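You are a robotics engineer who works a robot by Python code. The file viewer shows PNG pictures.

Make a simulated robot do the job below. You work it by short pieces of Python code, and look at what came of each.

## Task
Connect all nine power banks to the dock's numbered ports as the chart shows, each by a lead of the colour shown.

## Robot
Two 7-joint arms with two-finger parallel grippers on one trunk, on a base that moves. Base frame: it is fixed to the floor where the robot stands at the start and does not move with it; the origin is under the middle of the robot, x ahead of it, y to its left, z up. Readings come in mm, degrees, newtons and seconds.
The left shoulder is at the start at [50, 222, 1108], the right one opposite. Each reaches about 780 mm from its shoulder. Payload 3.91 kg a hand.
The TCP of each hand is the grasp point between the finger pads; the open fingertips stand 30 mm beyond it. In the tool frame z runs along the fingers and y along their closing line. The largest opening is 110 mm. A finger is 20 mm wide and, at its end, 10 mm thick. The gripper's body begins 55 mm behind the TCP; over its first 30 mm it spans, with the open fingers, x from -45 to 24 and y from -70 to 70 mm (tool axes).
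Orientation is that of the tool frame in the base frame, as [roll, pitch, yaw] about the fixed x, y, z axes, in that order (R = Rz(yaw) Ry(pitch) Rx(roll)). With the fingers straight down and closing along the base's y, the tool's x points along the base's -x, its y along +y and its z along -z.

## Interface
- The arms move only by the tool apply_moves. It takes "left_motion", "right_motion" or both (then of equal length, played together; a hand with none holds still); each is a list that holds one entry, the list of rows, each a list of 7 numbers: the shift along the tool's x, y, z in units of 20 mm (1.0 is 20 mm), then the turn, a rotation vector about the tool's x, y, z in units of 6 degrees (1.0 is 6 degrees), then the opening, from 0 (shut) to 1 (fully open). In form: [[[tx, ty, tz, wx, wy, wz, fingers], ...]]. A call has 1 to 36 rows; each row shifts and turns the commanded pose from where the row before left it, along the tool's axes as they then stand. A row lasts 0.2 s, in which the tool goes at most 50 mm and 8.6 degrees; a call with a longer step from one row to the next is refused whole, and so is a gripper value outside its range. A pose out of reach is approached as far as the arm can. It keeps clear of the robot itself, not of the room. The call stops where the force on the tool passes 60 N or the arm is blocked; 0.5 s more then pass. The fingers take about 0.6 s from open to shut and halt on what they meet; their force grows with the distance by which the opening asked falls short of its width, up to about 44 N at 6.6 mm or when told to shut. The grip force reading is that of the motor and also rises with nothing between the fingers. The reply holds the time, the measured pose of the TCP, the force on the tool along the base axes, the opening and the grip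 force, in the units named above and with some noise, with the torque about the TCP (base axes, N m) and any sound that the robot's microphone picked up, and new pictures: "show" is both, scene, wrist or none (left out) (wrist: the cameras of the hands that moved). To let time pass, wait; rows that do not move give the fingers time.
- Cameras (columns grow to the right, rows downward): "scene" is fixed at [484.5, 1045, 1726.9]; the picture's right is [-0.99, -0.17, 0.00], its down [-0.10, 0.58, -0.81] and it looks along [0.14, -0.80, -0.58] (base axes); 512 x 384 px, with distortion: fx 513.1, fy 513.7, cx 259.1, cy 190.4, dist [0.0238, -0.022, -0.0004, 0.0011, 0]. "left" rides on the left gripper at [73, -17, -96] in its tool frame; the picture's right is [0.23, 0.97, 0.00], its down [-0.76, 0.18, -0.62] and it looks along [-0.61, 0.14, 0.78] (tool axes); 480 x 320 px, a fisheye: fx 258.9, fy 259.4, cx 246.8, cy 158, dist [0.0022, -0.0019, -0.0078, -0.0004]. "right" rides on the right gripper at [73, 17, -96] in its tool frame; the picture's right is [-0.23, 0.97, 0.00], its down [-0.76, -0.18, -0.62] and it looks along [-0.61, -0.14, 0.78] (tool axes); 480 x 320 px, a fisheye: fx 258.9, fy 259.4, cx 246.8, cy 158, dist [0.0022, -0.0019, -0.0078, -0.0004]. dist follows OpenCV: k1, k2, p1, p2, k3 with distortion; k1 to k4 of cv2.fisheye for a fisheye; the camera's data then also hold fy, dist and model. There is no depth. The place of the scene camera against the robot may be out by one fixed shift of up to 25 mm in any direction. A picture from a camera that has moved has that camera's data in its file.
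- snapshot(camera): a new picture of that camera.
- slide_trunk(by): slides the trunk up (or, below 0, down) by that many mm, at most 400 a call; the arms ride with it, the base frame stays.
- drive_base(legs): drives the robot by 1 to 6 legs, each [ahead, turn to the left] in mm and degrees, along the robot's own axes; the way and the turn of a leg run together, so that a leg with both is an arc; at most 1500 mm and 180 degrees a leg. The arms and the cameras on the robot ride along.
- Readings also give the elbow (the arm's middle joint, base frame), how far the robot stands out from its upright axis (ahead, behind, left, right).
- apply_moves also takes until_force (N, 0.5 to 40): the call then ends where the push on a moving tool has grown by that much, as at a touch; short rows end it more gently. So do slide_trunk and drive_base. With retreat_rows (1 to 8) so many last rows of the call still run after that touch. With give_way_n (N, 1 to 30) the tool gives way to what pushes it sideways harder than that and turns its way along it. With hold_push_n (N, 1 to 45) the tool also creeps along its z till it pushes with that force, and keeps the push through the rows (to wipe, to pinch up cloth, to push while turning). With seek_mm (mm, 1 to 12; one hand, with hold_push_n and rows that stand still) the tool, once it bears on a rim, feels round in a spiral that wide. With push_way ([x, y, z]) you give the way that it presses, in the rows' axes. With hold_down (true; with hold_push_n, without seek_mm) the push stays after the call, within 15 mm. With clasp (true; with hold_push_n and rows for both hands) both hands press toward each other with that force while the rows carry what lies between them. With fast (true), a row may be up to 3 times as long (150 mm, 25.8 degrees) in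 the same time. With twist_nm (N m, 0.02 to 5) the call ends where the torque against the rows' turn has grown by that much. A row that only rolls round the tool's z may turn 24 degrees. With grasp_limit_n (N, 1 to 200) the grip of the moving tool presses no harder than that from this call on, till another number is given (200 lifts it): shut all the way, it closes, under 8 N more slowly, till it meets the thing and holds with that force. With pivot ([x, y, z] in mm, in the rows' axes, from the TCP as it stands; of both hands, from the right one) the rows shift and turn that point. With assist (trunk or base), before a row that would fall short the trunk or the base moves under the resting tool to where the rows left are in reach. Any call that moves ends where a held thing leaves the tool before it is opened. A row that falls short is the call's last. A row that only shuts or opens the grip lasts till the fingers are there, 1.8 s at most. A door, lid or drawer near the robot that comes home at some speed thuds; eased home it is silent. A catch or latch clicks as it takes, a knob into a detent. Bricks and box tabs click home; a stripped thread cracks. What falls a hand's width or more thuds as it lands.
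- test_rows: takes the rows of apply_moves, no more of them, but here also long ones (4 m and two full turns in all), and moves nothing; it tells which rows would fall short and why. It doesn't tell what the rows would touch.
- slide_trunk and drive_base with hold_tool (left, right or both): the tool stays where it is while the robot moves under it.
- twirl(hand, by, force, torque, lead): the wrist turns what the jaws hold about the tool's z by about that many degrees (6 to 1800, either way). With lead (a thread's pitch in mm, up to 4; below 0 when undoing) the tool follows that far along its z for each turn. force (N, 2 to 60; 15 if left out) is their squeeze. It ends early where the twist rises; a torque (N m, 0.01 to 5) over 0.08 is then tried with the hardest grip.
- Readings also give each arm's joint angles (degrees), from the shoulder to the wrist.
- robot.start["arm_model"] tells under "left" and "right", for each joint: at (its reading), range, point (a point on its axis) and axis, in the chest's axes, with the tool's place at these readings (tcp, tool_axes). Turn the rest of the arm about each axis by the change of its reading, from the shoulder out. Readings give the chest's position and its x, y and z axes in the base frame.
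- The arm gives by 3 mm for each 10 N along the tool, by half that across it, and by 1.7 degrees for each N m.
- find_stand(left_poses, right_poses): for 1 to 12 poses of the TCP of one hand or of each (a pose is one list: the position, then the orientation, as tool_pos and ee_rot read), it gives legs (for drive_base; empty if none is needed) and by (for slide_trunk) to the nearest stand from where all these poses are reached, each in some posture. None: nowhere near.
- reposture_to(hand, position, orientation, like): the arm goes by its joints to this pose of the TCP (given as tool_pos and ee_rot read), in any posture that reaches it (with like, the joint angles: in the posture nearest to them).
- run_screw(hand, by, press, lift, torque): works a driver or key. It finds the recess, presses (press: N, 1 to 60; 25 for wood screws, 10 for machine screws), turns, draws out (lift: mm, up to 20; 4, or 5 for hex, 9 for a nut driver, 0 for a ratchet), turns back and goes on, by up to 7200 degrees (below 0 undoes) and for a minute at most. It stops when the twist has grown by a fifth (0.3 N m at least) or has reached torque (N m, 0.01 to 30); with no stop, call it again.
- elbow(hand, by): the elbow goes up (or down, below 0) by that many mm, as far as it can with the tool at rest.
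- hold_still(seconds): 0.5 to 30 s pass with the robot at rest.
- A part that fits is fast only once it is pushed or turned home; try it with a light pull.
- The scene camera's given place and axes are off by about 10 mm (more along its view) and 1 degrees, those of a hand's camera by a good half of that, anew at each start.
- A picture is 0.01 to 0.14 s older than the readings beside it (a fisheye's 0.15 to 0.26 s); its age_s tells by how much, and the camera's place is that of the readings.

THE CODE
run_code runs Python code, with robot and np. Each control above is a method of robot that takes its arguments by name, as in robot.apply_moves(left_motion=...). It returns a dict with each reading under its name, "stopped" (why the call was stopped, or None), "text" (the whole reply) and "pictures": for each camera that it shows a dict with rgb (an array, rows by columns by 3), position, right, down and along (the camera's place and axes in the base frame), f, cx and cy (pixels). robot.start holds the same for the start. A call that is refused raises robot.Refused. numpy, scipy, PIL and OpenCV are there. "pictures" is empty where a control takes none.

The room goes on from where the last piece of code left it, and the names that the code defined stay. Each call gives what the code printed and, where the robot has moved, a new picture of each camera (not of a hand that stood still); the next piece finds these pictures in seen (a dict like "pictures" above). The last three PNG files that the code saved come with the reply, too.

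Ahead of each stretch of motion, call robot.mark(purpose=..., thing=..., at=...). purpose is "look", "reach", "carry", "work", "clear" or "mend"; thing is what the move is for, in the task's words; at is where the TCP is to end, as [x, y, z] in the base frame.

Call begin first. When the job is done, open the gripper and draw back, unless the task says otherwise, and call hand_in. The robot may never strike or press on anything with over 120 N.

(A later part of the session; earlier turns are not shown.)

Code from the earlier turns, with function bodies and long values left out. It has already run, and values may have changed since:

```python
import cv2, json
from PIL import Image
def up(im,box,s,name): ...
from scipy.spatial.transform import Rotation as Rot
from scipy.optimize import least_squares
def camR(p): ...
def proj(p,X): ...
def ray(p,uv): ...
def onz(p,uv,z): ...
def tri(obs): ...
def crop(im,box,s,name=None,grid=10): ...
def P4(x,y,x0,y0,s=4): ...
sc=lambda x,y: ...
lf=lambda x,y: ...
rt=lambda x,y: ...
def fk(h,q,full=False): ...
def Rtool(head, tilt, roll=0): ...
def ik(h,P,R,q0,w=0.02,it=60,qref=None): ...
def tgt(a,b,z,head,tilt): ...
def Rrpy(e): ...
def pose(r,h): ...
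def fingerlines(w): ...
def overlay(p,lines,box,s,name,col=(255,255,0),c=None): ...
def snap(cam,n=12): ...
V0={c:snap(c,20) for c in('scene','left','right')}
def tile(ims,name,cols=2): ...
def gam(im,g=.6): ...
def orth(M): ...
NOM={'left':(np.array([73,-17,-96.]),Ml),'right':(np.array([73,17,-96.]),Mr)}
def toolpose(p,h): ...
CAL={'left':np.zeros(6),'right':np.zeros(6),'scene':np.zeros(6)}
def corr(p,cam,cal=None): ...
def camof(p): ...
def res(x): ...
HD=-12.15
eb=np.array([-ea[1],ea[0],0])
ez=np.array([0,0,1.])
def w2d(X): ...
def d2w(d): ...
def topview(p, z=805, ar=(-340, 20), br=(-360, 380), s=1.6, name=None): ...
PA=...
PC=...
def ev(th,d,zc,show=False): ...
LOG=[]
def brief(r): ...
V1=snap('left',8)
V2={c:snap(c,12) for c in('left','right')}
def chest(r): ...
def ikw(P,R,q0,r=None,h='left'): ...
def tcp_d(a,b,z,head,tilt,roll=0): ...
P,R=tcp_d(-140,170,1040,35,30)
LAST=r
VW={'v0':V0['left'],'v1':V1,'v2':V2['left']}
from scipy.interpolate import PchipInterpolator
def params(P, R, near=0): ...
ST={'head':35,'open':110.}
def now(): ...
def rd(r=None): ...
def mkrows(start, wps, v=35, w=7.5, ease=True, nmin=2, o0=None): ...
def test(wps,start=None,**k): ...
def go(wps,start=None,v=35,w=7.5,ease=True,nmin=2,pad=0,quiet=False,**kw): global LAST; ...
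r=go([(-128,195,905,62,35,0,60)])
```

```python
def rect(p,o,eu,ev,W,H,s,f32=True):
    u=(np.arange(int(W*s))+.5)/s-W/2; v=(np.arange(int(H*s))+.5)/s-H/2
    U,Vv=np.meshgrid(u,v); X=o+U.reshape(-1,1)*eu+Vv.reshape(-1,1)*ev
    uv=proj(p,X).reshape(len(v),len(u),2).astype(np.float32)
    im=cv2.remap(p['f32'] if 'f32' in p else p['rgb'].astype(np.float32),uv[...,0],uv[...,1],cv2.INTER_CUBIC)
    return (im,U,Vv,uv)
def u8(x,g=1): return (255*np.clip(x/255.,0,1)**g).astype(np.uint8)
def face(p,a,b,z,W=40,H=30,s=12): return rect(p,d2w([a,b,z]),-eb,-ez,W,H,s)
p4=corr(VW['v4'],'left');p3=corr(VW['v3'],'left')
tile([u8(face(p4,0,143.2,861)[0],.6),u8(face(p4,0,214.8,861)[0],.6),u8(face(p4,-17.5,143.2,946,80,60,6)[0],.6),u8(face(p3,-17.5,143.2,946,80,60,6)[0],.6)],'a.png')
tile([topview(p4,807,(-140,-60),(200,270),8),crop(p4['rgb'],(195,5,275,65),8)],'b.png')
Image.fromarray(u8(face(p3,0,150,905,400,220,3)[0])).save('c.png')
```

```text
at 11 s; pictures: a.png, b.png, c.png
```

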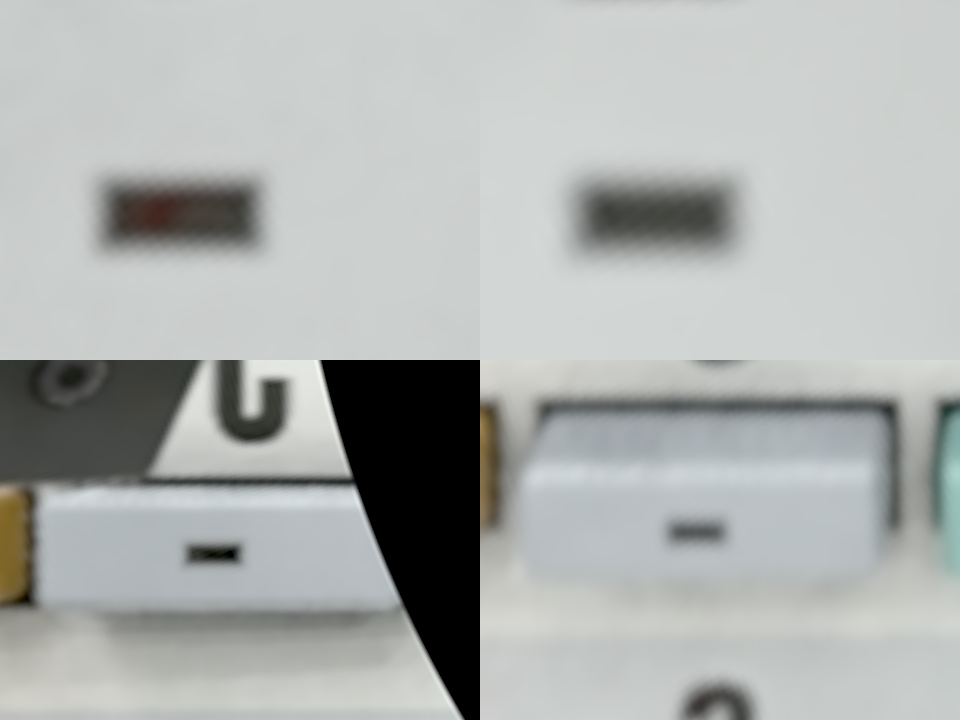

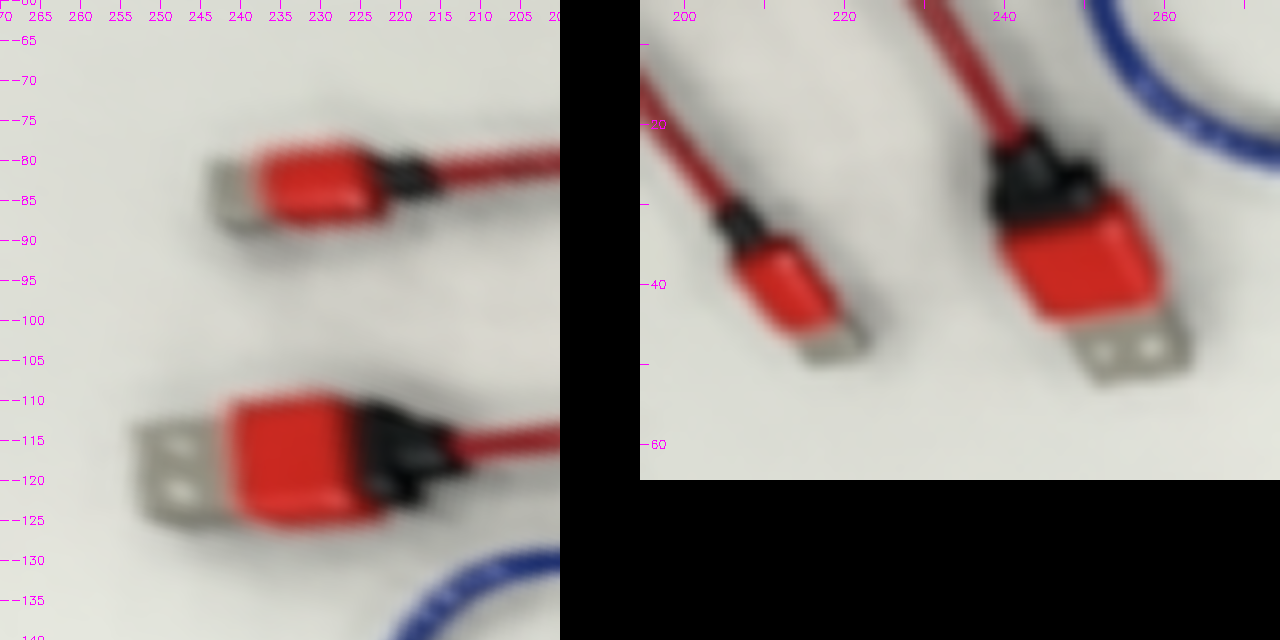

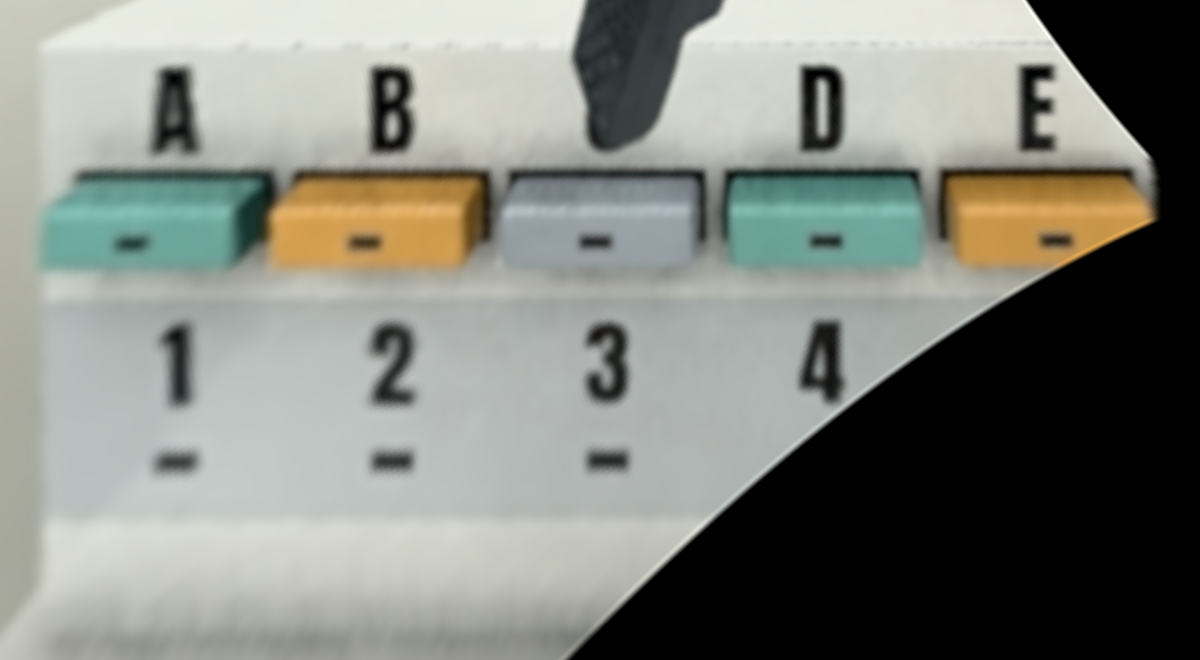

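```python
from scipy import ndimage as ndi
LET='ABCDEFGHJ'
FP={}
for k in range(9):
    b=(4-k)*71.6
    FP['p%d'%(k+1)]=np.array([0,b,860.5]);FP['c'+LET[k]]=np.array([-17.5,b,946.]);FP['n%d'%(k+1)]=np.array([0,b,893.]);FP['l'+LET[k]]=np.array([0,b,978.])
SZ={'p':(13,5.5),'c':(9,3.2),'n':(15,27),'l':(15,27)}
def blob(p,k,X=None,marg=9,dbg=None):
    X=FP[k] if X is None else X
    w,h=SZ[k[0]]; s=5
    W=w+2*marg;H=h+2*(min(marg,7.0) if k[0]=='c' else marg)
    im,U,Vv,uv=face(p,*X,W,H,s)
    hh,ww=p['rgb'].shape[:2]
    if uv[...,0].min()<1 or uv[...,1].min()<1 or uv[...,0].max()>ww-2 or uv[...,1].max()>hh-2: return None
    g=im.mean(2); bg=np.percentile(g,70); d=bg-g
    if d.max()<25: return None
    lab,n=ndi.label(d>.4*d.max())
    best=None
    for i in range(1,n+1):
        m=lab==i
        if m[0].any() or m[-1].any() or m[:,0].any() or m[:,-1].any(): continue
        if best is None or m.sum()>best.sum(): best=m
    if dbg is not None: dbg.append(u8(im))
    if best is None or best.sum()/s/s<.25*w*h: return None
    m=ndi.binary_dilation(best,iterations=3); top=np.percentile(d[best],60)
    wt=np.clip(d/top-.15,0,.75)*m
    u=(wt*U).sum()/wt.sum(); v=(wt*Vv).sum()/wt.sum()
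    Xm=d2w(X)-eb*u-ez*v
    return proj(p,Xm)[0],w2d(Xm),best.sum()/s/s
OBS=[]
VS={'scene':('scene',V0['scene']),**{k:('left',v) for k,v in VW.items()}}
for vn,(c,v) in VS.items():
    p=corr(v,c); o=[]
    for k in FP:
        m=blob(p,k)
        if m is not None: o.append(k+str((m[1]-FP[k])[1:].round(1))+str(int(m[2]))); OBS.append((vn,k,m[0]))
    print(vn,' '.join(o))
tile([crop(gam(VW['v4']['rgb']),(155,80,205,130),10,grid=5),crop(gam(VW['v4']['rgb']),(270,105,320,155),10,grid=5),crop(gam(VW['v3']['rgb']),(105,75,155,125),10,grid=5),crop(gam(VW['v3']['rgb']),(305,115,355,165),10,grid=5)],'a.png')
```

```text
scene p1[-0.8 -0.1]93 cA[1.7 0.8]66 n1[-0.8  0.8]180 lA[-0.3 -1.8]379 p2[-0.2 -0.5]98 cB[0.3 0.8]57 n2[-0.2  0. ]284 lB[-0.7 -1.5]370 p3[-0.9 -0.6]91 cC[0.5 0. ]63 n3[-0.8 -0.6]294 lC[-1.2 -2.2]319 p4[-0.9 -0.9]97 cD[ 0.8 -0.1]74 n4[-1.2 -1. ]279 lD[-1.6 -1.8]416 p5[-1.2 -1.1]102 cE[-0.1 -0.7]59 n5[-0.4 -0.7]267 lE[-0.7 -1.6]288 p6[-0.9 -1.9]96 cF[ 0.7 -0.7]51 n6[-0.1 -1.4]353 lF[-0.3 -2.5]264 p7[-1.3 -1.6]94 cG[ 0.6 -1. ]72 lG[-1.4 -3.1]380 p8[-2.3 -2.2]101 cH[-0.7 -1.2]80 n8[-1.1 -0.6]344 lH[-2.4 -2.2]327 p9[-1.6 -2.7]116 cJ[-0.  -1.8]88 n9[-1.6 -1.9]331 lJ[-3.9 -5.3]333
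v0 p1[1.  0.5]142 n1[-0.6  1.5]279 p2[0.4 0.5]133 n2[0. 1.]334 p3[0.5 0.2]124 cC[-0.2  0.1]81 n3[-0.4  0.2]374 p4[0.2 0.1]125 cD[0.4 0.5]75 n4[-0.2  0.5]325 p5[ 0. -0.]124 cE[0.4 0. ]81 n5[0.4 0.4]309 p6[-0.1 -0.6]131 cF[ 0.3 -0.1]78 n6[ 0.9 -0.1]376 cJ[ 0.1 -0.8]68
v1 p1[0.3 0.9]148 cA[-0.4  2.3]116 n1[-0.2  2.8]283 p2[1.3 1.1]153 n2[0.4 1.8]358 p3[0.3 1.1]150 cC[1.2 2.2]100 n3[-0.1  1.8]374 p4[0.4 1.2]153 n4[0.2 1.9]314 p5[0.8 1.4]141 cE[1.  2.3]110 n5[1.2 1.7]322 p6[0.9 0.8]150 cF[1.1 2. ]110 n6[2.  1.7]337 cJ[1.5 2. ]102
v2 
v3 p1[4.8 0.3]88 cA[4.  0.7]42 n1[3.8 1.4]187 lA[ 5.4 -0.9]350 p2[4.3 0.7]81 cB[3.5 1. ]39 n2[4.1 1. ]268 lB[4.9 0.1]347 p3[4.2 1. ]80 cC[3.9 1.3]38 n3[3.6 1.1]243 cD[4.2 1.5]35 lD[4.7 0.6]333
v4 cA[ 3.8 -2.8]27 p2[ 5.4 -2.5]78 n2[ 5.1 -2.2]250 p3[ 5.  -2.4]78 cC[ 4.4 -2.4]33 n3[ 4.4 -2.2]251
at 11 s; pictures: a.png
```

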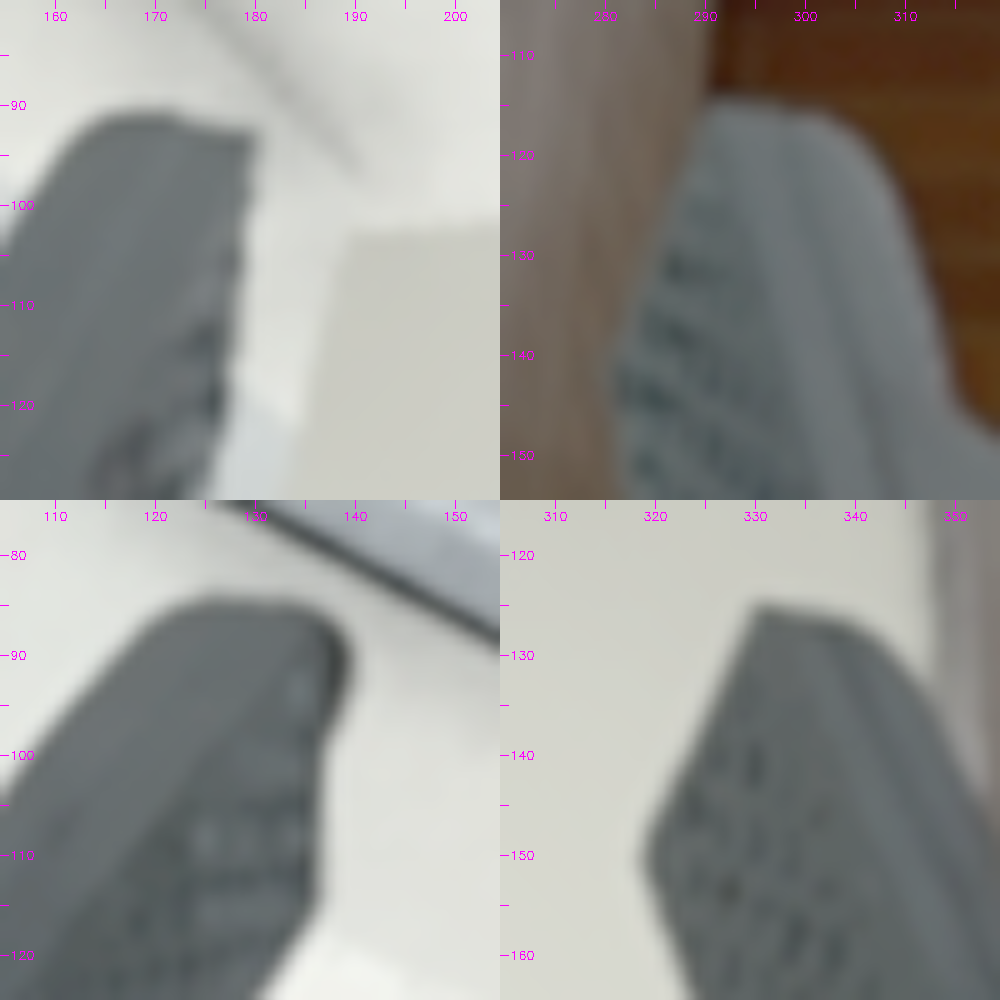

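```python
def colmap(im,col):
    im=im.astype(np.float32)
    if col=='red': return im[...,0]-np.maximum(im[...,1],im[...,2])
    if col=='blue': return im[...,2]-np.maximum(im[...,0],im[...,1])
    return np.percentile(im.mean(2),70)-im.mean(2)
def body(p,X,col,rad=14):
    # centroid of the coloured body near X (dock coords), in a view-aligned patch
    Xw=d2w(X); d=Xw-p['position']; d/=np.linalg.norm(d); e1=np.cross(d,ez);e1/=np.linalg.norm(e1);e2=np.cross(d,e1)
    im,U,Vv,uv=rect(p,Xw,e1,e2,44,44,4)
    c=proj(p,Xw)[0]
    if c[0]<8 or c[1]<8 or c[0]>p['rgb'].shape[1]-8 or c[1]>p['rgb'].shape[0]-8: return None
    g=colmap(im,col); near=np.hypot(U,Vv)<rad*.6
    mx=g[near].max()
    if mx<40: return None
    m=ndi.binary_opening(g>.55*mx,iterations=5); lab,n=ndi.label(m)
    if n==0: return None
    cs=[(np.hypot(U[lab==i].mean(),Vv[lab==i].mean()),i) for i in range(1,n+1)]; dd,i=min(cs)
    if dd>9: return None
    m=lab==i
    return proj(p,Xw+e1*U[m].mean()+e2*Vv[m].mean())[0],dd
for k in PA:
    if k[:3]!='blk':
        FP['A'+k]=np.array([*PA[k][:2],805.]);FP['C'+k]=np.array([*PC[k][:2],804.])
OBS=[o for o in OBS if not(o[1][0]=='l' and o[0]=='scene') and not(o[0]=='v1' and o[1]=='cA')]
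for vn,(c,v) in VS.items():
    p=corr(v,c);o=[]
    for k in FP:
        if k[0] in 'AC':
            m=body(p,FP[k],'red' if 'red' in k else 'blue')
            if m is not None: OBS.append((vn,k,m[0])); o.append('%s %.1f'%(k,m[1]))
    print(vn,o)
FOB=[(109.8,-1,1,(136.8,86.0)),(109.8,-1,-1,(136.4,115.3)),(109.8,1,1,(330.3,124.3)),(109.8,1,-1,(318.5,150.2)),
(59.8,-1,1,(180.2,92.5)),(59.8,-1,-1,(176.8,121.5)),(59.8,1,1,(290.3,114.6)),(59.8,1,-1,(280.2,141.5))]
def toolcam(cal=None):
    c,M=NOM['left']; cal=CAL['left'] if cal is None else cal
    q={k:V0['left'][k] for k in('f','fy','cx','cy','dist','model')}
    q['position']=c+cal[:3]; q['right'],q['down'],q['along']=Rot.from_rotvec(np.radians(cal[3:])).as_matrix()@M
    return q
def BA(VS,OBS,sp=(.7,.08),verbose=True,fsig=.6):
    ks=sorted({o[1] for o in OBS}); vs=[v for v in VS if VS[v][0]=='left']
    byv={v:[o for o in OBS if o[0]==v] for v in VS}
    idx={v:np.array([ks.index(o[1]) for o in byv[v]],int) for v in VS}; uvs={v:np.array([o[2] for o in byv[v]]).reshape(-1,2) for v in VS}
    n0=12+3; n1=n0+6*len(vs)
    dist={}
    def res(x,detail=False):
        X=d2w(x[n1:].reshape(-1,3)); r=[x[0:3]/5,x[3:6]/.6,x[6:9]/18,x[9:12]/1.,(x[12:15]-[10,0,30])/[.7,.7,.7]]
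        tc=toolcam(x[:6]); det={}
        F=np.array([[sx*x[12],sy*(w/2+x[13]),x[14]] for w,sy,sx,uv in FOB]); e=proj(tc,F)-[f[3] for f in FOB]; r.append(e.ravel()/fsig); det['fing']=e
        for v in VS:
            if not len(idx[v]): continue
            c,p=VS[v]
            if c=='scene': q=corr(p,c,x[6:12])
            else:
                j=n0+6*vs.index(v); q=corr(p,c,x[:6]); dR=Rot.from_rotvec(np.radians(x[j+3:j+6])).as_matrix()
                q['position']=q['P']+x[j:j+3]+dR@(q['position']-q['P'])
                for a in('right','down','along'): q[a]=dR@q[a]
            e=proj(q,X[idx[v]])-uvs[v]; det[v]=e
            sg=np.array([.25 if o[1][0] in 'pc' else (.35 if o[1][0] in'nl' else .7) for o in byv[v]])
            r.append((e/sg[:,None]).ravel())
        r.append((x[n0:n1].reshape(-1,6)/np.repeat(sp,3)).ravel())
        r.append((x[n1:]-X0)/20)
        return det if detail else np.concatenate(r)
    X0=np.concatenate([FP[k] for k in ks])
    x0=np.r_[CAL['left'],CAL['scene'],10,0,30,np.zeros(6*len(vs)),X0]
    s=least_squares(res,x0,loss='soft_l1',f_scale=2.,max_nfev=40)
    x=s.x; det=res(x,True)
    if verbose:
        print('cost',s.cost,'cal',x[:6],x[6:12],'finger',x[12:15])
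        for i,v in enumerate(vs): print(v,x[n0+6*i:n0+6*i+6],'rms',np.sqrt(np.mean(det[v]**2)).round(2) if v in det else None)
        print('fing',det['fing'].ravel())
    return x,{k:x[n1+3*i:n1+3*i+3] for i,k in enumerate(ks)},det
x,XP,det=BA(VS,OBS,sp=(.2,.02))
x,XP,det=BA(VS,OBS,sp=(2,.15))
for k in XP: print(k,XP[k],sum(o[1]==k for o in OBS))
```

```text
scene ['Ared1 0.6', 'Cred1 2.1', 'Ared2 0.6', 'Cred2 1.7', 'Ared3 1.5', 'Cred3 1.2', 'Ablue3 1.1', 'Cblue3 0.2', 'Ablue2 0.6', 'Cblue2 0.7', 'Ablue1 0.6', 'Cblue1 0.3']
v0 ['Ared1 1.4', 'Cred1 1.4', 'Ared2 1.5', 'Cred2 0.8', 'Ared3 0.9', 'Cred3 0.8', 'Ablue3 0.7', 'Cblue3 0.6', 'Ablue2 0.6', 'Cblue2 1.3', 'Ablue1 0.5', 'Cblue1 0.9']
v1 ['Ared1 2.1', 'Cred1 1.9', 'Ared2 1.8', 'Cred2 1.2', 'Ared3 1.5', 'Cred3 1.3', 'Ablue3 1.1', 'Cblue3 1.6', 'Ablue2 2.0', 'Cblue2 2.9', 'Ablue1 2.2']
v2 []
v3 []
v4 ['Ared1 4.7', 'Cred1 2.6', 'Ared2 3.4', 'Cred2 1.5', 'Ared3 2.9', 'Cred3 1.5']
cost 22.841731119954158 cal [ 0.52  8.04 -0.59  0.52 -0.07  0.38] [ 0.94 18.51 10.82  0.09 -0.82 -0.25] finger [ 9.62  1.4  29.7 ]
v0 [ 0.06  0.05  0.08 -0.   -0.01  0.01] rms 0.14
v1 [-0.07  0.   -0.01  0.    0.01 -0.  ] rms 0.12
v2 [-0. -0. -0.  0. -0. -0.] rms None
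v3 [-0.07 -0.04 -0.33  0.    0.01 -0.01] rms 0.11
v4 [ 0.07 -0.02  0.21  0.   -0.01 -0.  ] rms 0.12
fing [ 0.36 -0.75  0.41 -0.63 -0.44  0.56 -0.8  -0.17 -0.25 -0.21  0.03  0.32  0.35  0.55  0.16  0.6 ]
cost 10.440028777486688 cal [-0.64  8.26  1.59  0.53  0.    0.13] [ 3.93 14.58  5.07  0.06 -0.95 -0.5 ] finger [ 9.47  0.74 29.9 ]
v0 [ 0.49  0.81  0.32 -0.06  0.02  0.1 ] rms 0.07
v1 [-0.31  0.4  -0.17  0.03 -0.02  0.02] rms 0.08
v2 [ 0. -0. -0. -0. -0.  0.] rms None
v3 [ 0.23 -0.92 -1.53  0.07  0.01 -0.08] rms 0.03
v4 [-0.35 -1.19  1.22 -0.01 -0.03  0.02] rms 0.07
fing [-0.14 -0.43  0.06 -0.31 -0.03  0.18 -0.29 -0.5  -0.06  0.02  0.34  0.57  0.08  0.18  0.03  0.3 ]
Ablue1 [-254.35 -213.68  806.59] 3
Ablue2 [-262.64  -79.94  806.22] 3
Ablue3 [-224.64    9.37  806.26] 3
Ared1 [-117.76  232.62  806.65] 4
Ared2 [-221.02  300.41  806.98] 4
Ared3 [-293.07  289.2   807.09] 4
Cblue1 [-255.91 -178.18  805.18] 2
Cblue2 [-254.53  -44.55  804.19] 3
Cblue3 [-264.59   22.84  804.59] 3
Cred1 [-81.06 231.99 804.31] 4
Cred2 [-186.1   296.43  804.66] 4
Cred3 [-256.82  286.63  804.91] 4
cA [-17.37 289.59 944.9 ] 3
cB [-17.73 217.   945.64] 2
cC [-17.55 145.65 945.74] 5
cD [-17.13  74.03 945.72] 3
cE [-17.34   2.18 945.83] 3
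cF [-16.64 -69.75 945.29] 3
cG [ -16.27 -141.96  945.06] 1
cH [ -16.44 -214.11  945.67] 1
cJ [ -16.19 -285.25  945.22] 3
lA [ -2.55 288.76 976.98] 1
lB [ -1.71 217.66 977.66] 1
lD [ -0.13  74.56 977.41] 1
n1 [ -1.16 288.37 893.55] 4
n2 [ -0.99 217.33 892.93] 5
n3 [ -0.93 145.15 893.08] 5
n4 [ -0.6   73.32 892.99] 3
n5 [ -0.41   2.31 893.15] 3
n6 [ -0.28 -68.76 892.96] 3
n8 [   0.88 -214.56  893.24] 1
n9 [   0.74 -285.88  892.71] 1
p1 [ -1.89 288.89 860.63] 4
p2 [ -1.19 217.47 860.21] 5
p3 [ -1.31 145.54 860.7 ] 5
p4 [ -0.9   73.61 860.35] 3
p5 [ -0.87   1.94 860.64] 3
p6 [ -0.37 -69.85 859.76] 3
p7 [   0.26 -142.6   859.89] 1
p8 [   0.13 -214.44  860.08] 1
p9 [   0.47 -285.64  859.69] 1
at 11 s; pictures: none, as the robot has not moved
```

```python
RD={'v0':([375.6,149.9,1286.2],[-180,-.1,-179.7]),'v1':([375.6,149.6,1388.6],[-180,-.1,-179.7]),'v2':([588.0,-138.6,1389.7],[-179.8,-0.3,152.6]),
'v3':([707.8,167.5,1064.7],[-179.9,30.3,-157.0]),'v4':([726.4,179.5,929.7],[179.8,34.7,-130.4])}
def withpose(p,P,R):
    c,M=NOM['left'];q=dict(p);q['position']=np.array(P)+R@c;q['right'],q['down'],q['along']=M@R.T;return q
VS2=dict(VS)
for v,(P,e) in RD.items():
    Pc,Rc_=toolpose(VW[v],'left'); print(v,Pc-P,(Pc-P)@Rc_,np.degrees(Rot.from_matrix(Rc_@Rrpy(e).T).as_rotvec()))
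    VS2[v]=('left',withpose(VW[v],P,Rrpy(e)))
x2,XP2,det=BA(VS2,OBS,sp=(.2,.02))
x2,XP2,det=BA(VS2,OBS,sp=(2,.15))
print(LAST['text'])
pc,Rc=chest(LAST);p,r=fk('left',LAST['left_joint angles']);print(pc+Rc@p)
```

```text
v0 [-1.56 -0.36  0.42] [ 1.56 -0.36 -0.42] [-0.11 -0.14 -0.21]
v1 [-0.59 -1.13  2.76] [ 0.6  -1.13 -2.76] [-0.05 -0.08 -0.1 ]
v2 [-0.43  0.47  0.89] [ 0.6   0.22 -0.89] [ 0.05 -0.19  0.04]
v3 [-2.65  0.3   3.1 ] [ 0.45  1.31 -3.85] [-0.06  0.15  0.06]
v4 [-2.5   2.03  1.17] [-0.61  3.22 -0.99] [-0.03  0.15  0.11]
cost 23.158865012316934 cal [-0.2   8.67  2.6   0.85  0.19  0.31] [ 2.33 17.7   8.39  0.14 -0.69 -0.54] finger [ 9.46  0.54 29.89]
v0 [-0.04 -0.03 -0.09 -0.    0.01 -0.  ] rms 0.09
v1 [ 0.11  0.03  0.16  0.   -0.03  0.  ] rms 0.14
v2 [-0. -0.  0. -0.  0.  0.] rms None
v3 [-0.14 -0.3  -0.16 -0.01  0.01 -0.01] rms 0.12
v4 [ 0.04  0.28  0.1  -0.   -0.    0.01] rms 0.13
fing [-0.19 -0.64  0.08 -0.54  0.17  0.38 -0.21 -0.33  0.05 -0.08  0.47  0.45  0.03  0.25 -0.1   0.34]
cost 10.48218324656203 cal [-0.5   8.53  1.61  0.59  0.12  0.08] [ 6.2  14.98  3.7   0.06 -0.98 -0.6 ] finger [ 9.48  0.73 29.82]
v0 [ 0.92 -0.17 -0.24 -0.05 -0.01 -0.02] rms 0.07
v1 [ 0.39 -0.45  0.62  0.02 -0.09 -0.04] rms 0.07
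v2 [-0. -0.  0.  0.  0. -0.] rms None
v3 [-0.92 -0.87 -0.31  0.02  0.07 -0.02] rms 0.03
v4 [-1.13  0.69  0.48 -0.03 -0.02  0.08] rms 0.08
fing [-0.19 -0.3   0.1  -0.21  0.01  0.03 -0.22 -0.62 -0.12  0.08  0.36  0.62  0.05  0.08  0.04  0.22]
time: 11.3
left_tool_pos: [726.4, 179.5, 929.7]
left_ee_rot: [179.8, 34.7, -130.4]
left_force: [-0.3, 0.0, 0.3]
left_wrist_torque: [0.0, -0.03, -0.01]
left_grip_width: 59.8
left_grip_force: 0.0
left_joint angles: [58.5, 84.4, -82.7, 114.4, 44.1, -83.9, 117.3]
left_elbow: [506.7, 318.7, 1189.7]
right_tool_pos: [355.7, -314.8, 1320.3]
right_ee_rot: [179.9, 0.0, 152.6]
right_force: [-0.4, 0.8, -0.8]
right_wrist_torque: [0.02, -0.03, 0.03]
right_grip_width: 110.2
right_grip_force: 0.0
right_joint angles: [126.8, 33.2, -67.6, 108.2, -42.7, 114.9, -87.4]
right_elbow: [236.0, -542.8, 1373.9]
left joints allow a turn about the tool's z of: [290.0, -50.0]
trunk travel left (down, up): [-455.0, 27.0]
robot x, y, heading: [180.4, -97.7, -27.6]
stands out: [406.0, 293.0, 577.0, 437.0]
chest position: [182.7, -96.3, 1214.0]
chest axes: [[0.887, -0.4619, 0.0001], [0.4619, 0.887, 0.0], [-0.0001, 0.0, 1.0]]
[725.04 180.29 929.53]
at 11 s; pictures: none, as the robot has not moved
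```

```python
CAL['left']=(x[:6]+x2[:6])/2; CAL['scene']=(x[6:12]+x2[6:12])/2
Ww={k:d2w(XP[k]) for k in XP}
pp=np.array([Ww['p%d'%k] for k in range(1,10)])
m=np.polyfit(np.arange(4,-5,-1),pp,1); print(m,np.linalg.norm(m[0]))
HD=np.degrees(np.arctan2(-m[0][0],m[0][1])); ea=np.array([np.cos(np.radians(HD)),np.sin(np.radians(HD)),0]);eb=np.array([-ea[1],ea[0],0]);O5=np.r_[m[1][:2],0]
print(HD,O5)
PITCH=71.8
for k in Ww: FP[k]=w2d(Ww[k])
for k in range(9):
    b=(4-k)*PITCH
    FP['p%d'%(k+1)]=np.array([0,b,860.3]);FP['c'+LET[k]]=np.array([-16.5,b,945.6]);FP['n%d'%(k+1)]=np.array([0,b,893.]);FP['l'+LET[k]]=np.array([0,b,977.5])
print(FP['Ared1'],FP['Cred1'])
robot.mark(purpose='reach',thing='red lead, large plug',at=tcp_d(-117,230,809,93,35)[0].round().tolist())
r=go([(-116,220,832,93,35,0,32)],pad=1)
VW['v5']=snap('left',16); print(now())
p5=corr(VW['v5'],'left')
crop(VW['v5']['rgb'],(150,30,330,190),6,'a.png',10);
topview(p5,810.5,(-140,-60),(200,270),10,'b.png');
```

```text
[[ 14.85  70.34   0.11]
 [822.73 -21.05 860.22]] 71.89406592869545
-11.923520894857807 [822.73 -21.05   0.  ]
[-116.22  231.43  806.65] [-79.52 230.65 804.31]
t 13.3 stop None pos [752.3, 202.8, 857.7] rot [179.8, 35.1, -98.7] F [-0.4, -0.4, -0.5] T [-0.01, -0.02, -0.01] w 31.5 0.0 q [53.9, 68.7, -81.5, 86.5, 51.4, -88.1, 135.0]
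["left joints allow a turn about the tool's z of: [310.0, -40.0]"]
7 rows; aim [-116.  220.  832.   93.   35.    0.] read [-116.24  221.68  833.16   93.34   35.1     0.16] cam [-116.52  223.04  833.99   93.36   34.91    0.12]
[-116.52  223.04  833.99   93.36   34.91    0.12]
at 13 s; pictures: scene, left, a.png, b.png
```

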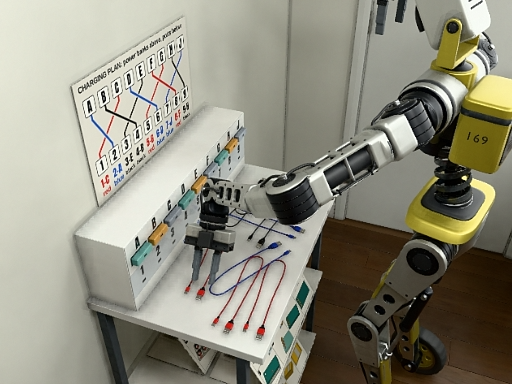

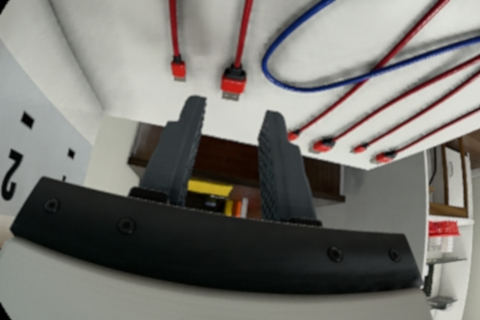

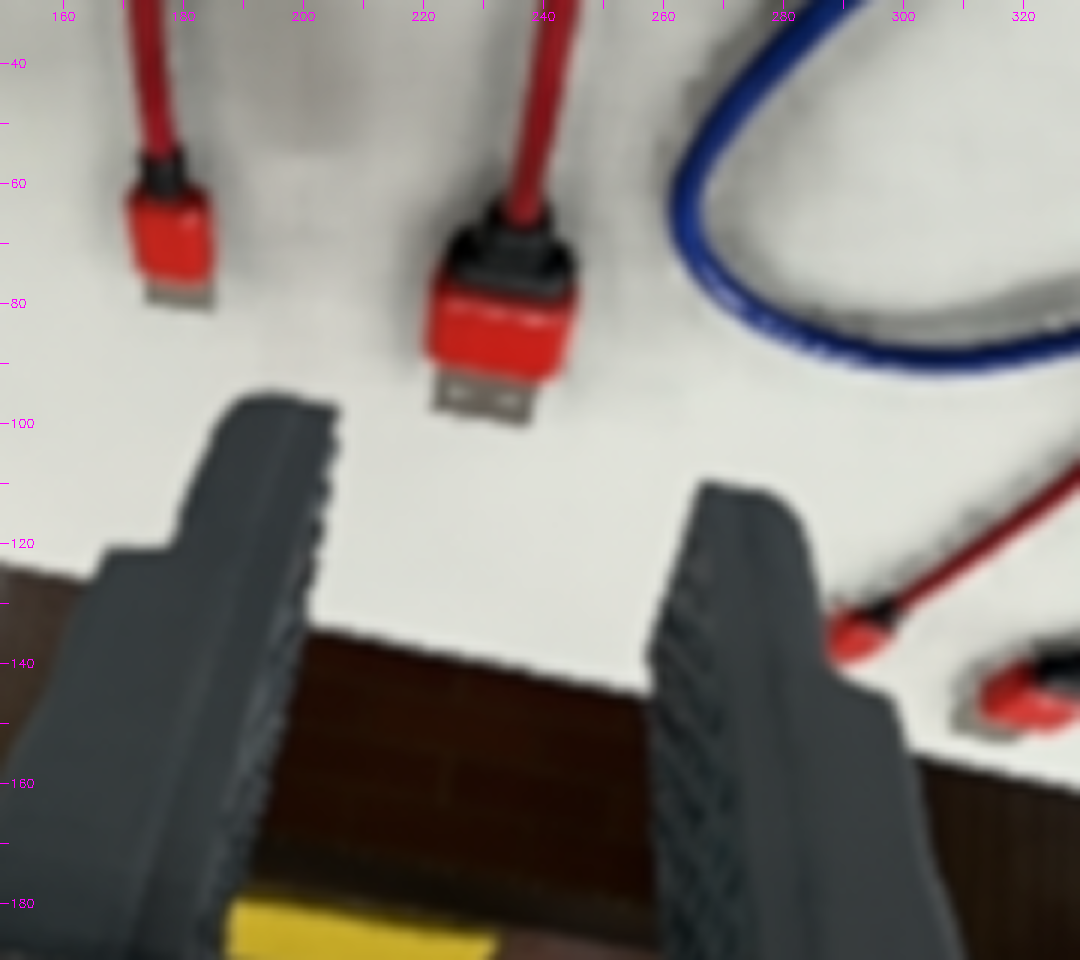

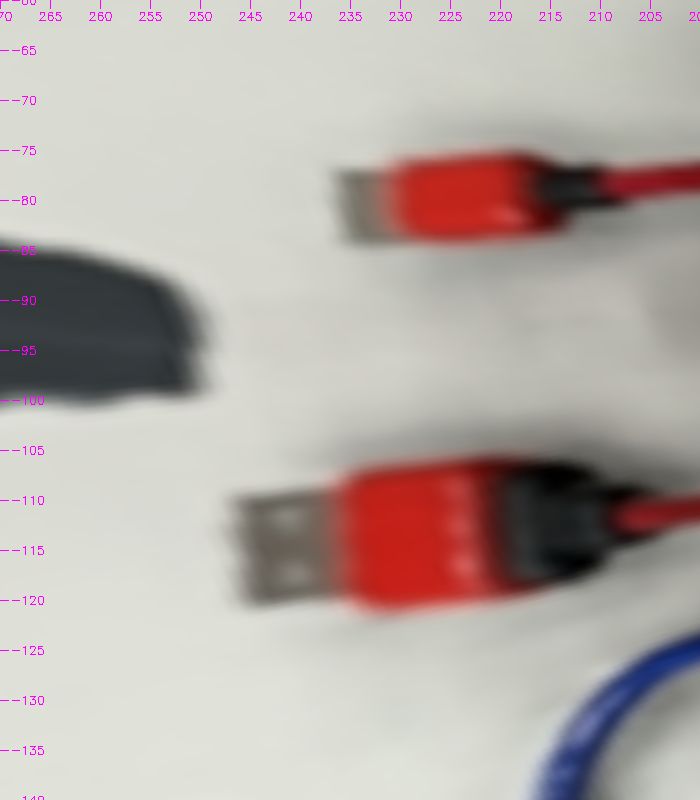

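```python
VS['v5']=('left',VW['v5'])
def addview(vn,keys=None,bodies=()):
    p=corr(VW[vn],'left'); VS[vn]=('left',VW[vn]); o=[]
    global OBS
    OBS=[x for x in OBS if x[0]!=vn]
    for k in (keys or [k for k in FP if k[0] in 'pcnl']):
        m=blob(p,k)
        if m is not None: o.append(k+str((m[1]-FP[k])[1:].round(1))+str(int(m[2]))); OBS.append((vn,k,m[0]))
    for k in bodies:
        m=body(p,FP[k],'red' if 'red' in k else 'blue')
        if m is not None: OBS.append((vn,k,m[0])); o.append('%s %.1f'%(k,m[1]))
    print(vn,o)
addview('v5',bodies=['Ared1','Cred1','Ared2','Ared3','Cred3'])
for k,a,b in[('s1',(251.75,52.4),(221.3,98.0)),('s2',(263.6,50.75),(237.8,100.7)),('s3',(216,50.25),(173.8,80.2)),('s4',(223.5,48.25),(185.2,81.5))]:
    X,e=tri([(corr(VW['v4'],'left'),np.array(a)),(p5,np.array(b))]); print(k,w2d(X),np.ravel(e)); FP[k]=w2d(X); OBS+=[('v4',k,np.array(a)),('v5',k,np.array(b))]
FOB+=[(31.5,-1,1,(206.1,97.2)),(31.5,1,1,(266.1,109.4)),(31.5,1,-1,(256.8,138.5))]
x,XP,det=BA(VS,OBS,sp=(1.2,.1))
for k in XP:
    if k[0] in 'ACs' or k in('p1','p2','p3'): print(k,XP[k])
print([(o[1],e.round(2)) for o,e in zip([o for o in OBS if o[0]=='v5'],det['v5'])])
```

```text
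v5 ['p1[-0.1  0.1]71', 'p2[1.4 0.1]75', 'Ared1 2.6', 'Cred1 1.6', 'Ared2 4.9', 'Ared3 5.6', 'Cred3 4.0']
s1 [-110.78  253.67  805.58] [-0.56  0.98  1.13 -1.08]
s2 [-122.54  253.41  805.01] [-0.49  0.9   0.99 -0.97]
s3 [-76.09 246.13 803.76] [-0.57  0.89  1.15 -1.04]
s4 [-84.05 245.76 803.07] [-0.66  1.07  1.35 -1.25]
cost 18.383584713189776 cal [-0.32  7.77  1.85  0.69 -0.16  0.18] [ 3.56 18.17  6.05  0.05 -0.91 -0.55] finger [ 9.56  0.73 29.9 ]
v0 [ 0.04  0.6   0.13 -0.05  0.03  0.09] rms 0.09
v1 [-0.58  0.2  -0.12  0.03  0.02 -0.01] rms 0.09
v2 [ 0.  0.  0.  0. -0.  0.] rms None
v3 [ 0.63  0.09 -1.46  0.07 -0.   -0.07] rms 0.05
v4 [ 0.79  0.17  0.85 -0.01 -0.06  0.  ] rms 0.12
v5 [-1.16 -1.63  0.49  0.02  0.03  0.03] rms 0.18
fing [-0.16 -0.53 -0.   -0.15 -0.04  0.32 -0.49 -0.22  0.02 -0.01  0.32  0.79  0.15  0.3  -0.09  0.58 -0.08 -0.06 -0.13 -0.05  0.28 -1.06]
Ablue1 [-253.74 -212.85  805.94]
Ablue2 [-261.46  -79.25  805.2 ]
Ablue3 [-223.08   10.08  805.26]
Ared1 [-115.34  233.47  806.41]
Ared2 [-218.23  302.36  805.7 ]
Ared3 [-290.67  291.23  805.65]
Cblue1 [-255.2  -177.39  804.4 ]
Cblue2 [-253.18  -43.86  803.1 ]
Cblue3 [-263.02   23.64  803.42]
Cred1 [-79.   232.55 804.07]
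Cred2 [-183.57  297.78  803.87]
Cred3 [-254.56  288.02  803.88]
p1 [  0.93 289.73 860.14]
p2 [  1.3  217.99 859.92]
p3 [  1.03 145.91 860.29]
s1 [-111.13  252.6   806.69]
s2 [-122.89  251.99  806.27]
s3 [-76.2  246.09 804.25]
s4 [-84.21 245.51 803.74]
[('p1', array([-0.01,  0.04])), ('p2', array([ 0.01, -0.03])), ('Ared1', array([ 0.03, -0.2 ])), ('Cred1', array([-0.29, -0.02])), ('Ared2', array([0.49, 0.14])), ('Ared3', array([0.51, 0.21])), ('Cred3', array([-0.11,  0.1 ])), ('s1', array([-0.01,  0.01])), ('s2', array([-0.1,  0.1])), ('s3', array([-0.02,  0.02])), ('s4', array([ 0.1, -0.1]))]
at 13 s; pictures: none, as the robot has not moved
```

```python
def showst(r):
    p=snap('left',4); q=corr(p,'left')
    print(r['time'],'read',rd(r),'cam',params(q['P'],q['R'],ST['head']),'chest',r['chest position'],r['robot x, y, heading'],'p2px',blob(q,'p2')[0],body(q,FP['Ared1'],'red')[0],p['age_s'])
showst(LAST)
for i in range(3):
    r=robot.hold_still(seconds=0.5); LAST=r; showst(r)
```

```text
13.3 read [-116.24  221.68  833.16   93.34   35.1     0.16] cam [-116.52  223.04  833.99   93.36   34.91    0.12] chest [182.8, -96.3, 1214.0] [180.4, -97.7, -27.6] p2px [ 27.27 120.06] [232.49  85.82] 0.183
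13.8 read [-116.25  221.88  833.26   93.24   35.1     0.16] cam [-116.66  223.31  834.08   93.31   34.91    0.11] chest [182.7, -96.3, 1214.0] [180.4, -97.7, -27.6] p2px [ 27.2  119.82] [232.75  85.56] 0.194
14.3 read [-116.27  221.98  833.26   93.24   35.1     0.16] cam [-116.68  223.31  834.09   93.32   34.91    0.12] chest [182.7, -96.3, 1214.0] [180.4, -97.7, -27.6] p2px [ 27.09 119.7 ] [232.77  85.38] 0.206
14.8 read [-116.29  222.07  833.26   93.24   35.1     0.16] cam [-116.6   223.43  834.09   93.32   34.91    0.11] chest [182.7, -96.3, 1214.0] [180.4, -97.7, -27.6] p2px [ 27.1  119.66] [232.71  85.32] 0.184
at 15 s; pictures: scene
```

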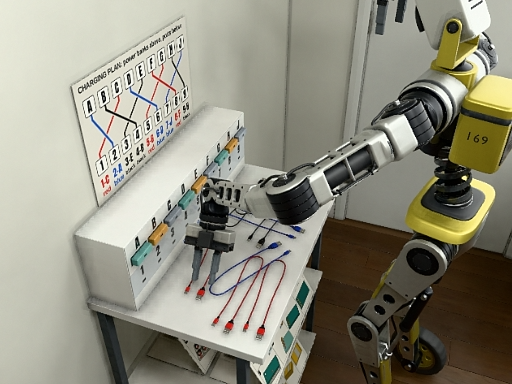

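```python
VW['v5']=snap('left',16); RD['v5']=(LAST['left_tool_pos'],LAST['left_ee_rot'])
old=[o for o in OBS if o[0]=='v5' and o[1][0]=='s']
addview('v5',bodies=['Ared1','Cred1'])
OBS+=[(a,b,c+[0.2,-0.5]) for a,b,c in old]
INT=np.zeros(5)
def setint(q,it):
    q['f']=258.9*(1+it[0]/100);q['fy']=259.4*(1+it[0]/100+it[4]/100);q['cx']=246.8+it[1];q['cy']=158+it[2];q['dist']=np.array([0.0022+it[3]/100,-0.0019,-0.0078,-0.0004]);return q
def BA(VS,OBS,sp=(.7,.08),verbose=True,fsig=.6,si=(1,3,3,1,.2),it0=None):
    ks=sorted({o[1] for o in OBS if o[0] in VS}); vs=[v for v in VS if VS[v][0]=='left' and any(o[0]==v for o in OBS)]
    byv={v:[o for o in OBS if o[0]==v] for v in VS}
    idx={v:np.array([ks.index(o[1]) for o in byv[v]],int) for v in VS}; uvs={v:np.array([o[2] for o in byv[v]]).reshape(-1,2) for v in VS}
    sgs={v:np.array([.2 if o[1][0] in 'pc' else (.3 if o[1][0] in'nl' else (.4 if o[1][0]=='s' else .8)) for o in byv[v]]) for v in VS}
    n0=20; n1=n0+6*len(vs)
    F=np.array([[sx,sy*w/2,sy] for w,sy,sx,uv in FOB]);Fuv=np.array([f[3] for f in FOB])
    def res(x,detail=False):
        X=d2w(x[n1:].reshape(-1,3)); r=[x[0:3]/5,x[3:6]/.6,x[6:9]/18,x[9:12]/1.,(x[12:15]-[10,0,30])/[.7,.7,.7],x[15:20]/si]
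        tc=setint(toolcam(x[:6]),x[15:20]); det={}
        e=proj(tc,np.c_[F[:,0]*x[12],F[:,1]+F[:,2]*x[13],np.full(len(F),x[14])])-Fuv; r.append(e.ravel()/fsig); det['fing']=e
        for v in VS:
            if not len(idx[v]): continue
            c,p=VS[v]
            if c=='scene': q=corr(p,c,x[6:12])
            else:
                j=n0+6*vs.index(v); q=setint(corr(p,c,x[:6]),x[15:20]); dR=Rot.from_rotvec(np.radians(x[j+3:j+6])).as_matrix()
                q['position']=q['P']+x[j:j+3]+dR@(q['position']-q['P'])
                for a in('right','down','along'): q[a]=dR@q[a]
            e=proj(q,X[idx[v]])-uvs[v]; det[v]=e
            r.append((e/sgs[v][:,None]).ravel())
        r.append((x[n0:n1].reshape(-1,6)/np.repeat(sp,3)).ravel())
        r.append((x[n1:]-X0)/20)
        return det if detail else np.concatenate(r)
    X0=np.concatenate([FP[k] for k in ks])
    x0=np.r_[CAL['left'],CAL['scene'],10,0,30,np.zeros(5),np.zeros(6*len(vs)),X0]
    s=least_squares(res,x0,loss='soft_l1',f_scale=2.,max_nfev=40)
    x=s.x; det=res(x,True); det['dp']={v:x[n0+6*i:n0+6*i+6] for i,v in enumerate(vs)}
    if verbose:
        print('cost',s.cost,'cal',x[:6],x[6:12],'finger',x[12:15],'int',x[15:20])
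        for i,v in enumerate(vs): print(' ',v,x[n0+6*i:n0+6*i+6],'rms',np.sqrt(np.mean(det[v]**2)).round(2) if v in det else None)
    return x,{k:x[n1+3*i:n1+3*i+3] for i,k in enumerate(ks)},det
def VSread(): return {**VS,**{v:('left',withpose(VW[v],P,Rrpy(e))) for v,(P,e) in RD.items() if v in VS}}
for V_ in(VS,VSread()):
    for sp in((.1,.01),(1.5,.1)):
        x,XP,det=BA(V_,OBS,sp=sp); print(XP['Ared1'],XP['s1'],XP['p2'])
```

```text
v5 ['p1[0. 0.]70', 'p2[1.5 0. ]76', 'Ared1 2.5', 'Cred1 1.6']
cost 55.892261140845974 cal [-1.17  7.94  3.24  0.53  0.62  0.33] [ 4.78 22.79  9.15 -0.03 -1.   -0.25] finger [ 9.51  0.6  30.22] int [-0.38 -3.69 -0.56 -1.    0.03]
  v0 [ 0.04  0.05  0.03  0.   -0.    0.01] rms 0.14
  v1 [-0.05 -0.04 -0.02 -0.    0.01 -0.  ] rms 0.11
  v3 [-0.04  0.03 -0.08  0.    0.   -0.  ] rms 0.08
  v4 [ 0.19  0.04  1.12  0.   -0.01 -0.  ] rms 0.35
  v5 [-0.1  -0.09 -0.17 -0.    0.   -0.  ] rms 0.33
[-115.07  233.94  806.09] [-110.72  254.66  805.28] [  1.06 217.98 859.8 ]
cost 15.578657147663233 cal [-0.5   7.91  1.97  0.4   0.28  0.21] [ 4.94 18.15  4.41 -0.04 -0.99 -0.44] finger [ 9.55  0.68 29.94] int [ 0.1  -1.82 -1.03 -0.48 -0.  ]
  v0 [ 0.26  0.56  0.26 -0.04  0.02  0.07] rms 0.08
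  v1 [-0.59  0.14 -0.09  0.02 -0.   -0.  ] rms 0.07
  v3 [ 0.65 -0.05 -1.64  0.04  0.01 -0.04] rms 0.04
  v4 [ 0.6   0.07  0.96  0.   -0.03  0.02] rms 0.11
  v5 [-1.15 -1.16  0.26  0.01 -0.01 -0.  ] rms 0.09
[-115.54  232.99  806.69] [-111.24  252.79  806.44] [  0.51 217.28 860.23]
cost 64.4697407148499 cal [0.43 8.77 0.67 0.05 0.02 0.16] [13.07 22.2   2.22 -0.25 -1.3  -0.4 ] finger [ 9.66  1.   29.39] int [-0.07  1.04 -3.1  -0.4  -0.05]
  v0 [-0.06 -0.03 -0.08 -0.    0.01 -0.  ] rms 0.11
  v1 [ 0.08  0.02  0.08  0.   -0.02  0.  ] rms 0.13
  v3 [-0.06 -0.1  -0.08 -0.    0.   -0.  ] rms 0.12
  v4 [-0.02  1.59  0.15  0.   -0.    0.01] rms 0.2
  v5 [ 0.06 -0.11 -0.05 -0.    0.   -0.  ] rms 0.16
[-113.87  231.17  806.67] [-109.57  249.78  807.19] [  2.99 215.81 859.92]
cost 15.328636097830458 cal [-0.37  8.29  1.96  0.32  0.16  0.09] [ 6.39 17.1   4.22  0.03 -0.99 -0.54] finger [ 9.56  0.69 29.82] int [ 0.   -0.48 -1.64 -0.23 -0.02]
  v0 [ 0.62 -0.29 -0.3  -0.04  0.   -0.02] rms 0.07
  v1 [ 0.24 -0.53  0.58  0.01 -0.06 -0.03] rms 0.08
  v3 [-0.71 -0.19 -0.39  0.02  0.05 -0.02] rms 0.04
  v4 [-0.79  1.61  0.46 -0.01 -0.01  0.05] rms 0.11
  v5 [ 0.06 -0.69 -0.06 -0.   -0.01  0.01] rms 0.09
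[-114.09  232.69  805.44] [-109.76  252.    805.55] [  2.58 216.97 858.69]
at 15 s; pictures: none, as the robot has not moved
```

```python
x,XP,det=BA(VS,OBS,sp=(1.5,.1),si=(.01,.01,.01,.01,.01))
CAL['left']=x[:6].copy();CAL['scene']=x[6:12].copy(); FG=x[12:15].copy()
dp=det['dp']['v5'][:3]; dd=np.array([dp@ea,dp@eb,dp[2]])
tipA=(XP['s1']+XP['s2'])/2-dd; print(tipA,XP['Ared1']-dd,XP['s1']-XP['s2'],(XP['s3']+XP['s4'])/2-dd)
hd=94.
f=np.array([np.cos(np.radians(hd)),np.sin(np.radians(hd))])
g=tipA[:2]+f*(-12-17+7.8); print(g)
s=now()
r=go([(g[0],g[1]-1,817,hd,35,0,30),(g[0],g[1],810,hd,35,0,30)],start=s,v=10)
s=now()
r=go([(g[0],g[1],802,hd,35,0,30)],start=s,v=.7,ease=False,until_force=2.)
VW['v6']=snap('left',12)
crop(VW['v6']['rgb'],(170,60,310,180),7,'a.png',10);
```

```text
cost 16.9262335474342 cal [-0.37  8.04  1.64  0.62 -0.07  0.21] [ 2.32 16.67  6.96  0.08 -0.86 -0.48] finger [ 9.56  0.75 29.85] int [ 0. -0. -0. -0. -0.]
  v0 [ 0.31  0.97  0.24 -0.05  0.03  0.09] rms 0.08
  v1 [-0.51  0.48 -0.13  0.03 -0.    0.01] rms 0.08
  v3 [ 0.68 -0.04 -1.52  0.07  0.01 -0.07] rms 0.04
  v4 [ 0.36 -0.2   1.06 -0.   -0.03  0.02] rms 0.1
  v5 [-1.16 -1.73  0.26  0.01 -0.01  0.  ] rms 0.09
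[-116.24  254.48  805.64] [-114.64  234.9   806.11] [11.79  0.51  0.48] [-79.41 247.65 803.39]
[-114.76  233.33]
t 16.1 stop None pos [755.6, 211.7, 834.5] rot [-179.9, 35.3, -98.2] F [0.2, 1.2, 0.4] T [0.0, -0.01, 0.03] w 30.3 0.1 q [51.6, 67.0, -82.0, 82.1, 50.4, -84.3, 134.9]
["left joints allow a turn about the tool's z of: [310.0, -40.0]"]
5 rows; aim [-114.76  233.33  810.     94.     35.      0.  ] read [-114.84  231.16  810.02   93.67   35.3    -0.08] cam [-116.97  233.06  811.74   93.63   35.22   -0.08]
t 17.6 stop stopped in row 5 (left hand): the force on the tool changed by as much as was asked; the commanded pose now lies on the row's line, as far along as the tool got pos [756.4, 211.3, 832.8] rot [-179.9, 35.3, -98.3] F [-0.4, 0.4, 0.8] T [0.01, 0.05, -0.02] w 30.3 0.0 q [51.5, 66.5, -81.9, 81.3, 50.3, -84.0, 134.7]
["left joints allow a turn about the tool's z of: [310.0, -40.0]", "stopped in row 5 (left hand): the force on the tool changed by as much as was asked; the commanded pose now lies on the row's line, as far along as the tool got"]
15 rows; aim [-114.76  233.33  802.     94.     35.      0.  ] read [-113.95  230.93  808.32   93.57   35.3    -0.08] cam [-113.86  231.5   808.78   93.54   35.16   -0.17]
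at 18 s; pictures: scene, left, a.png
```

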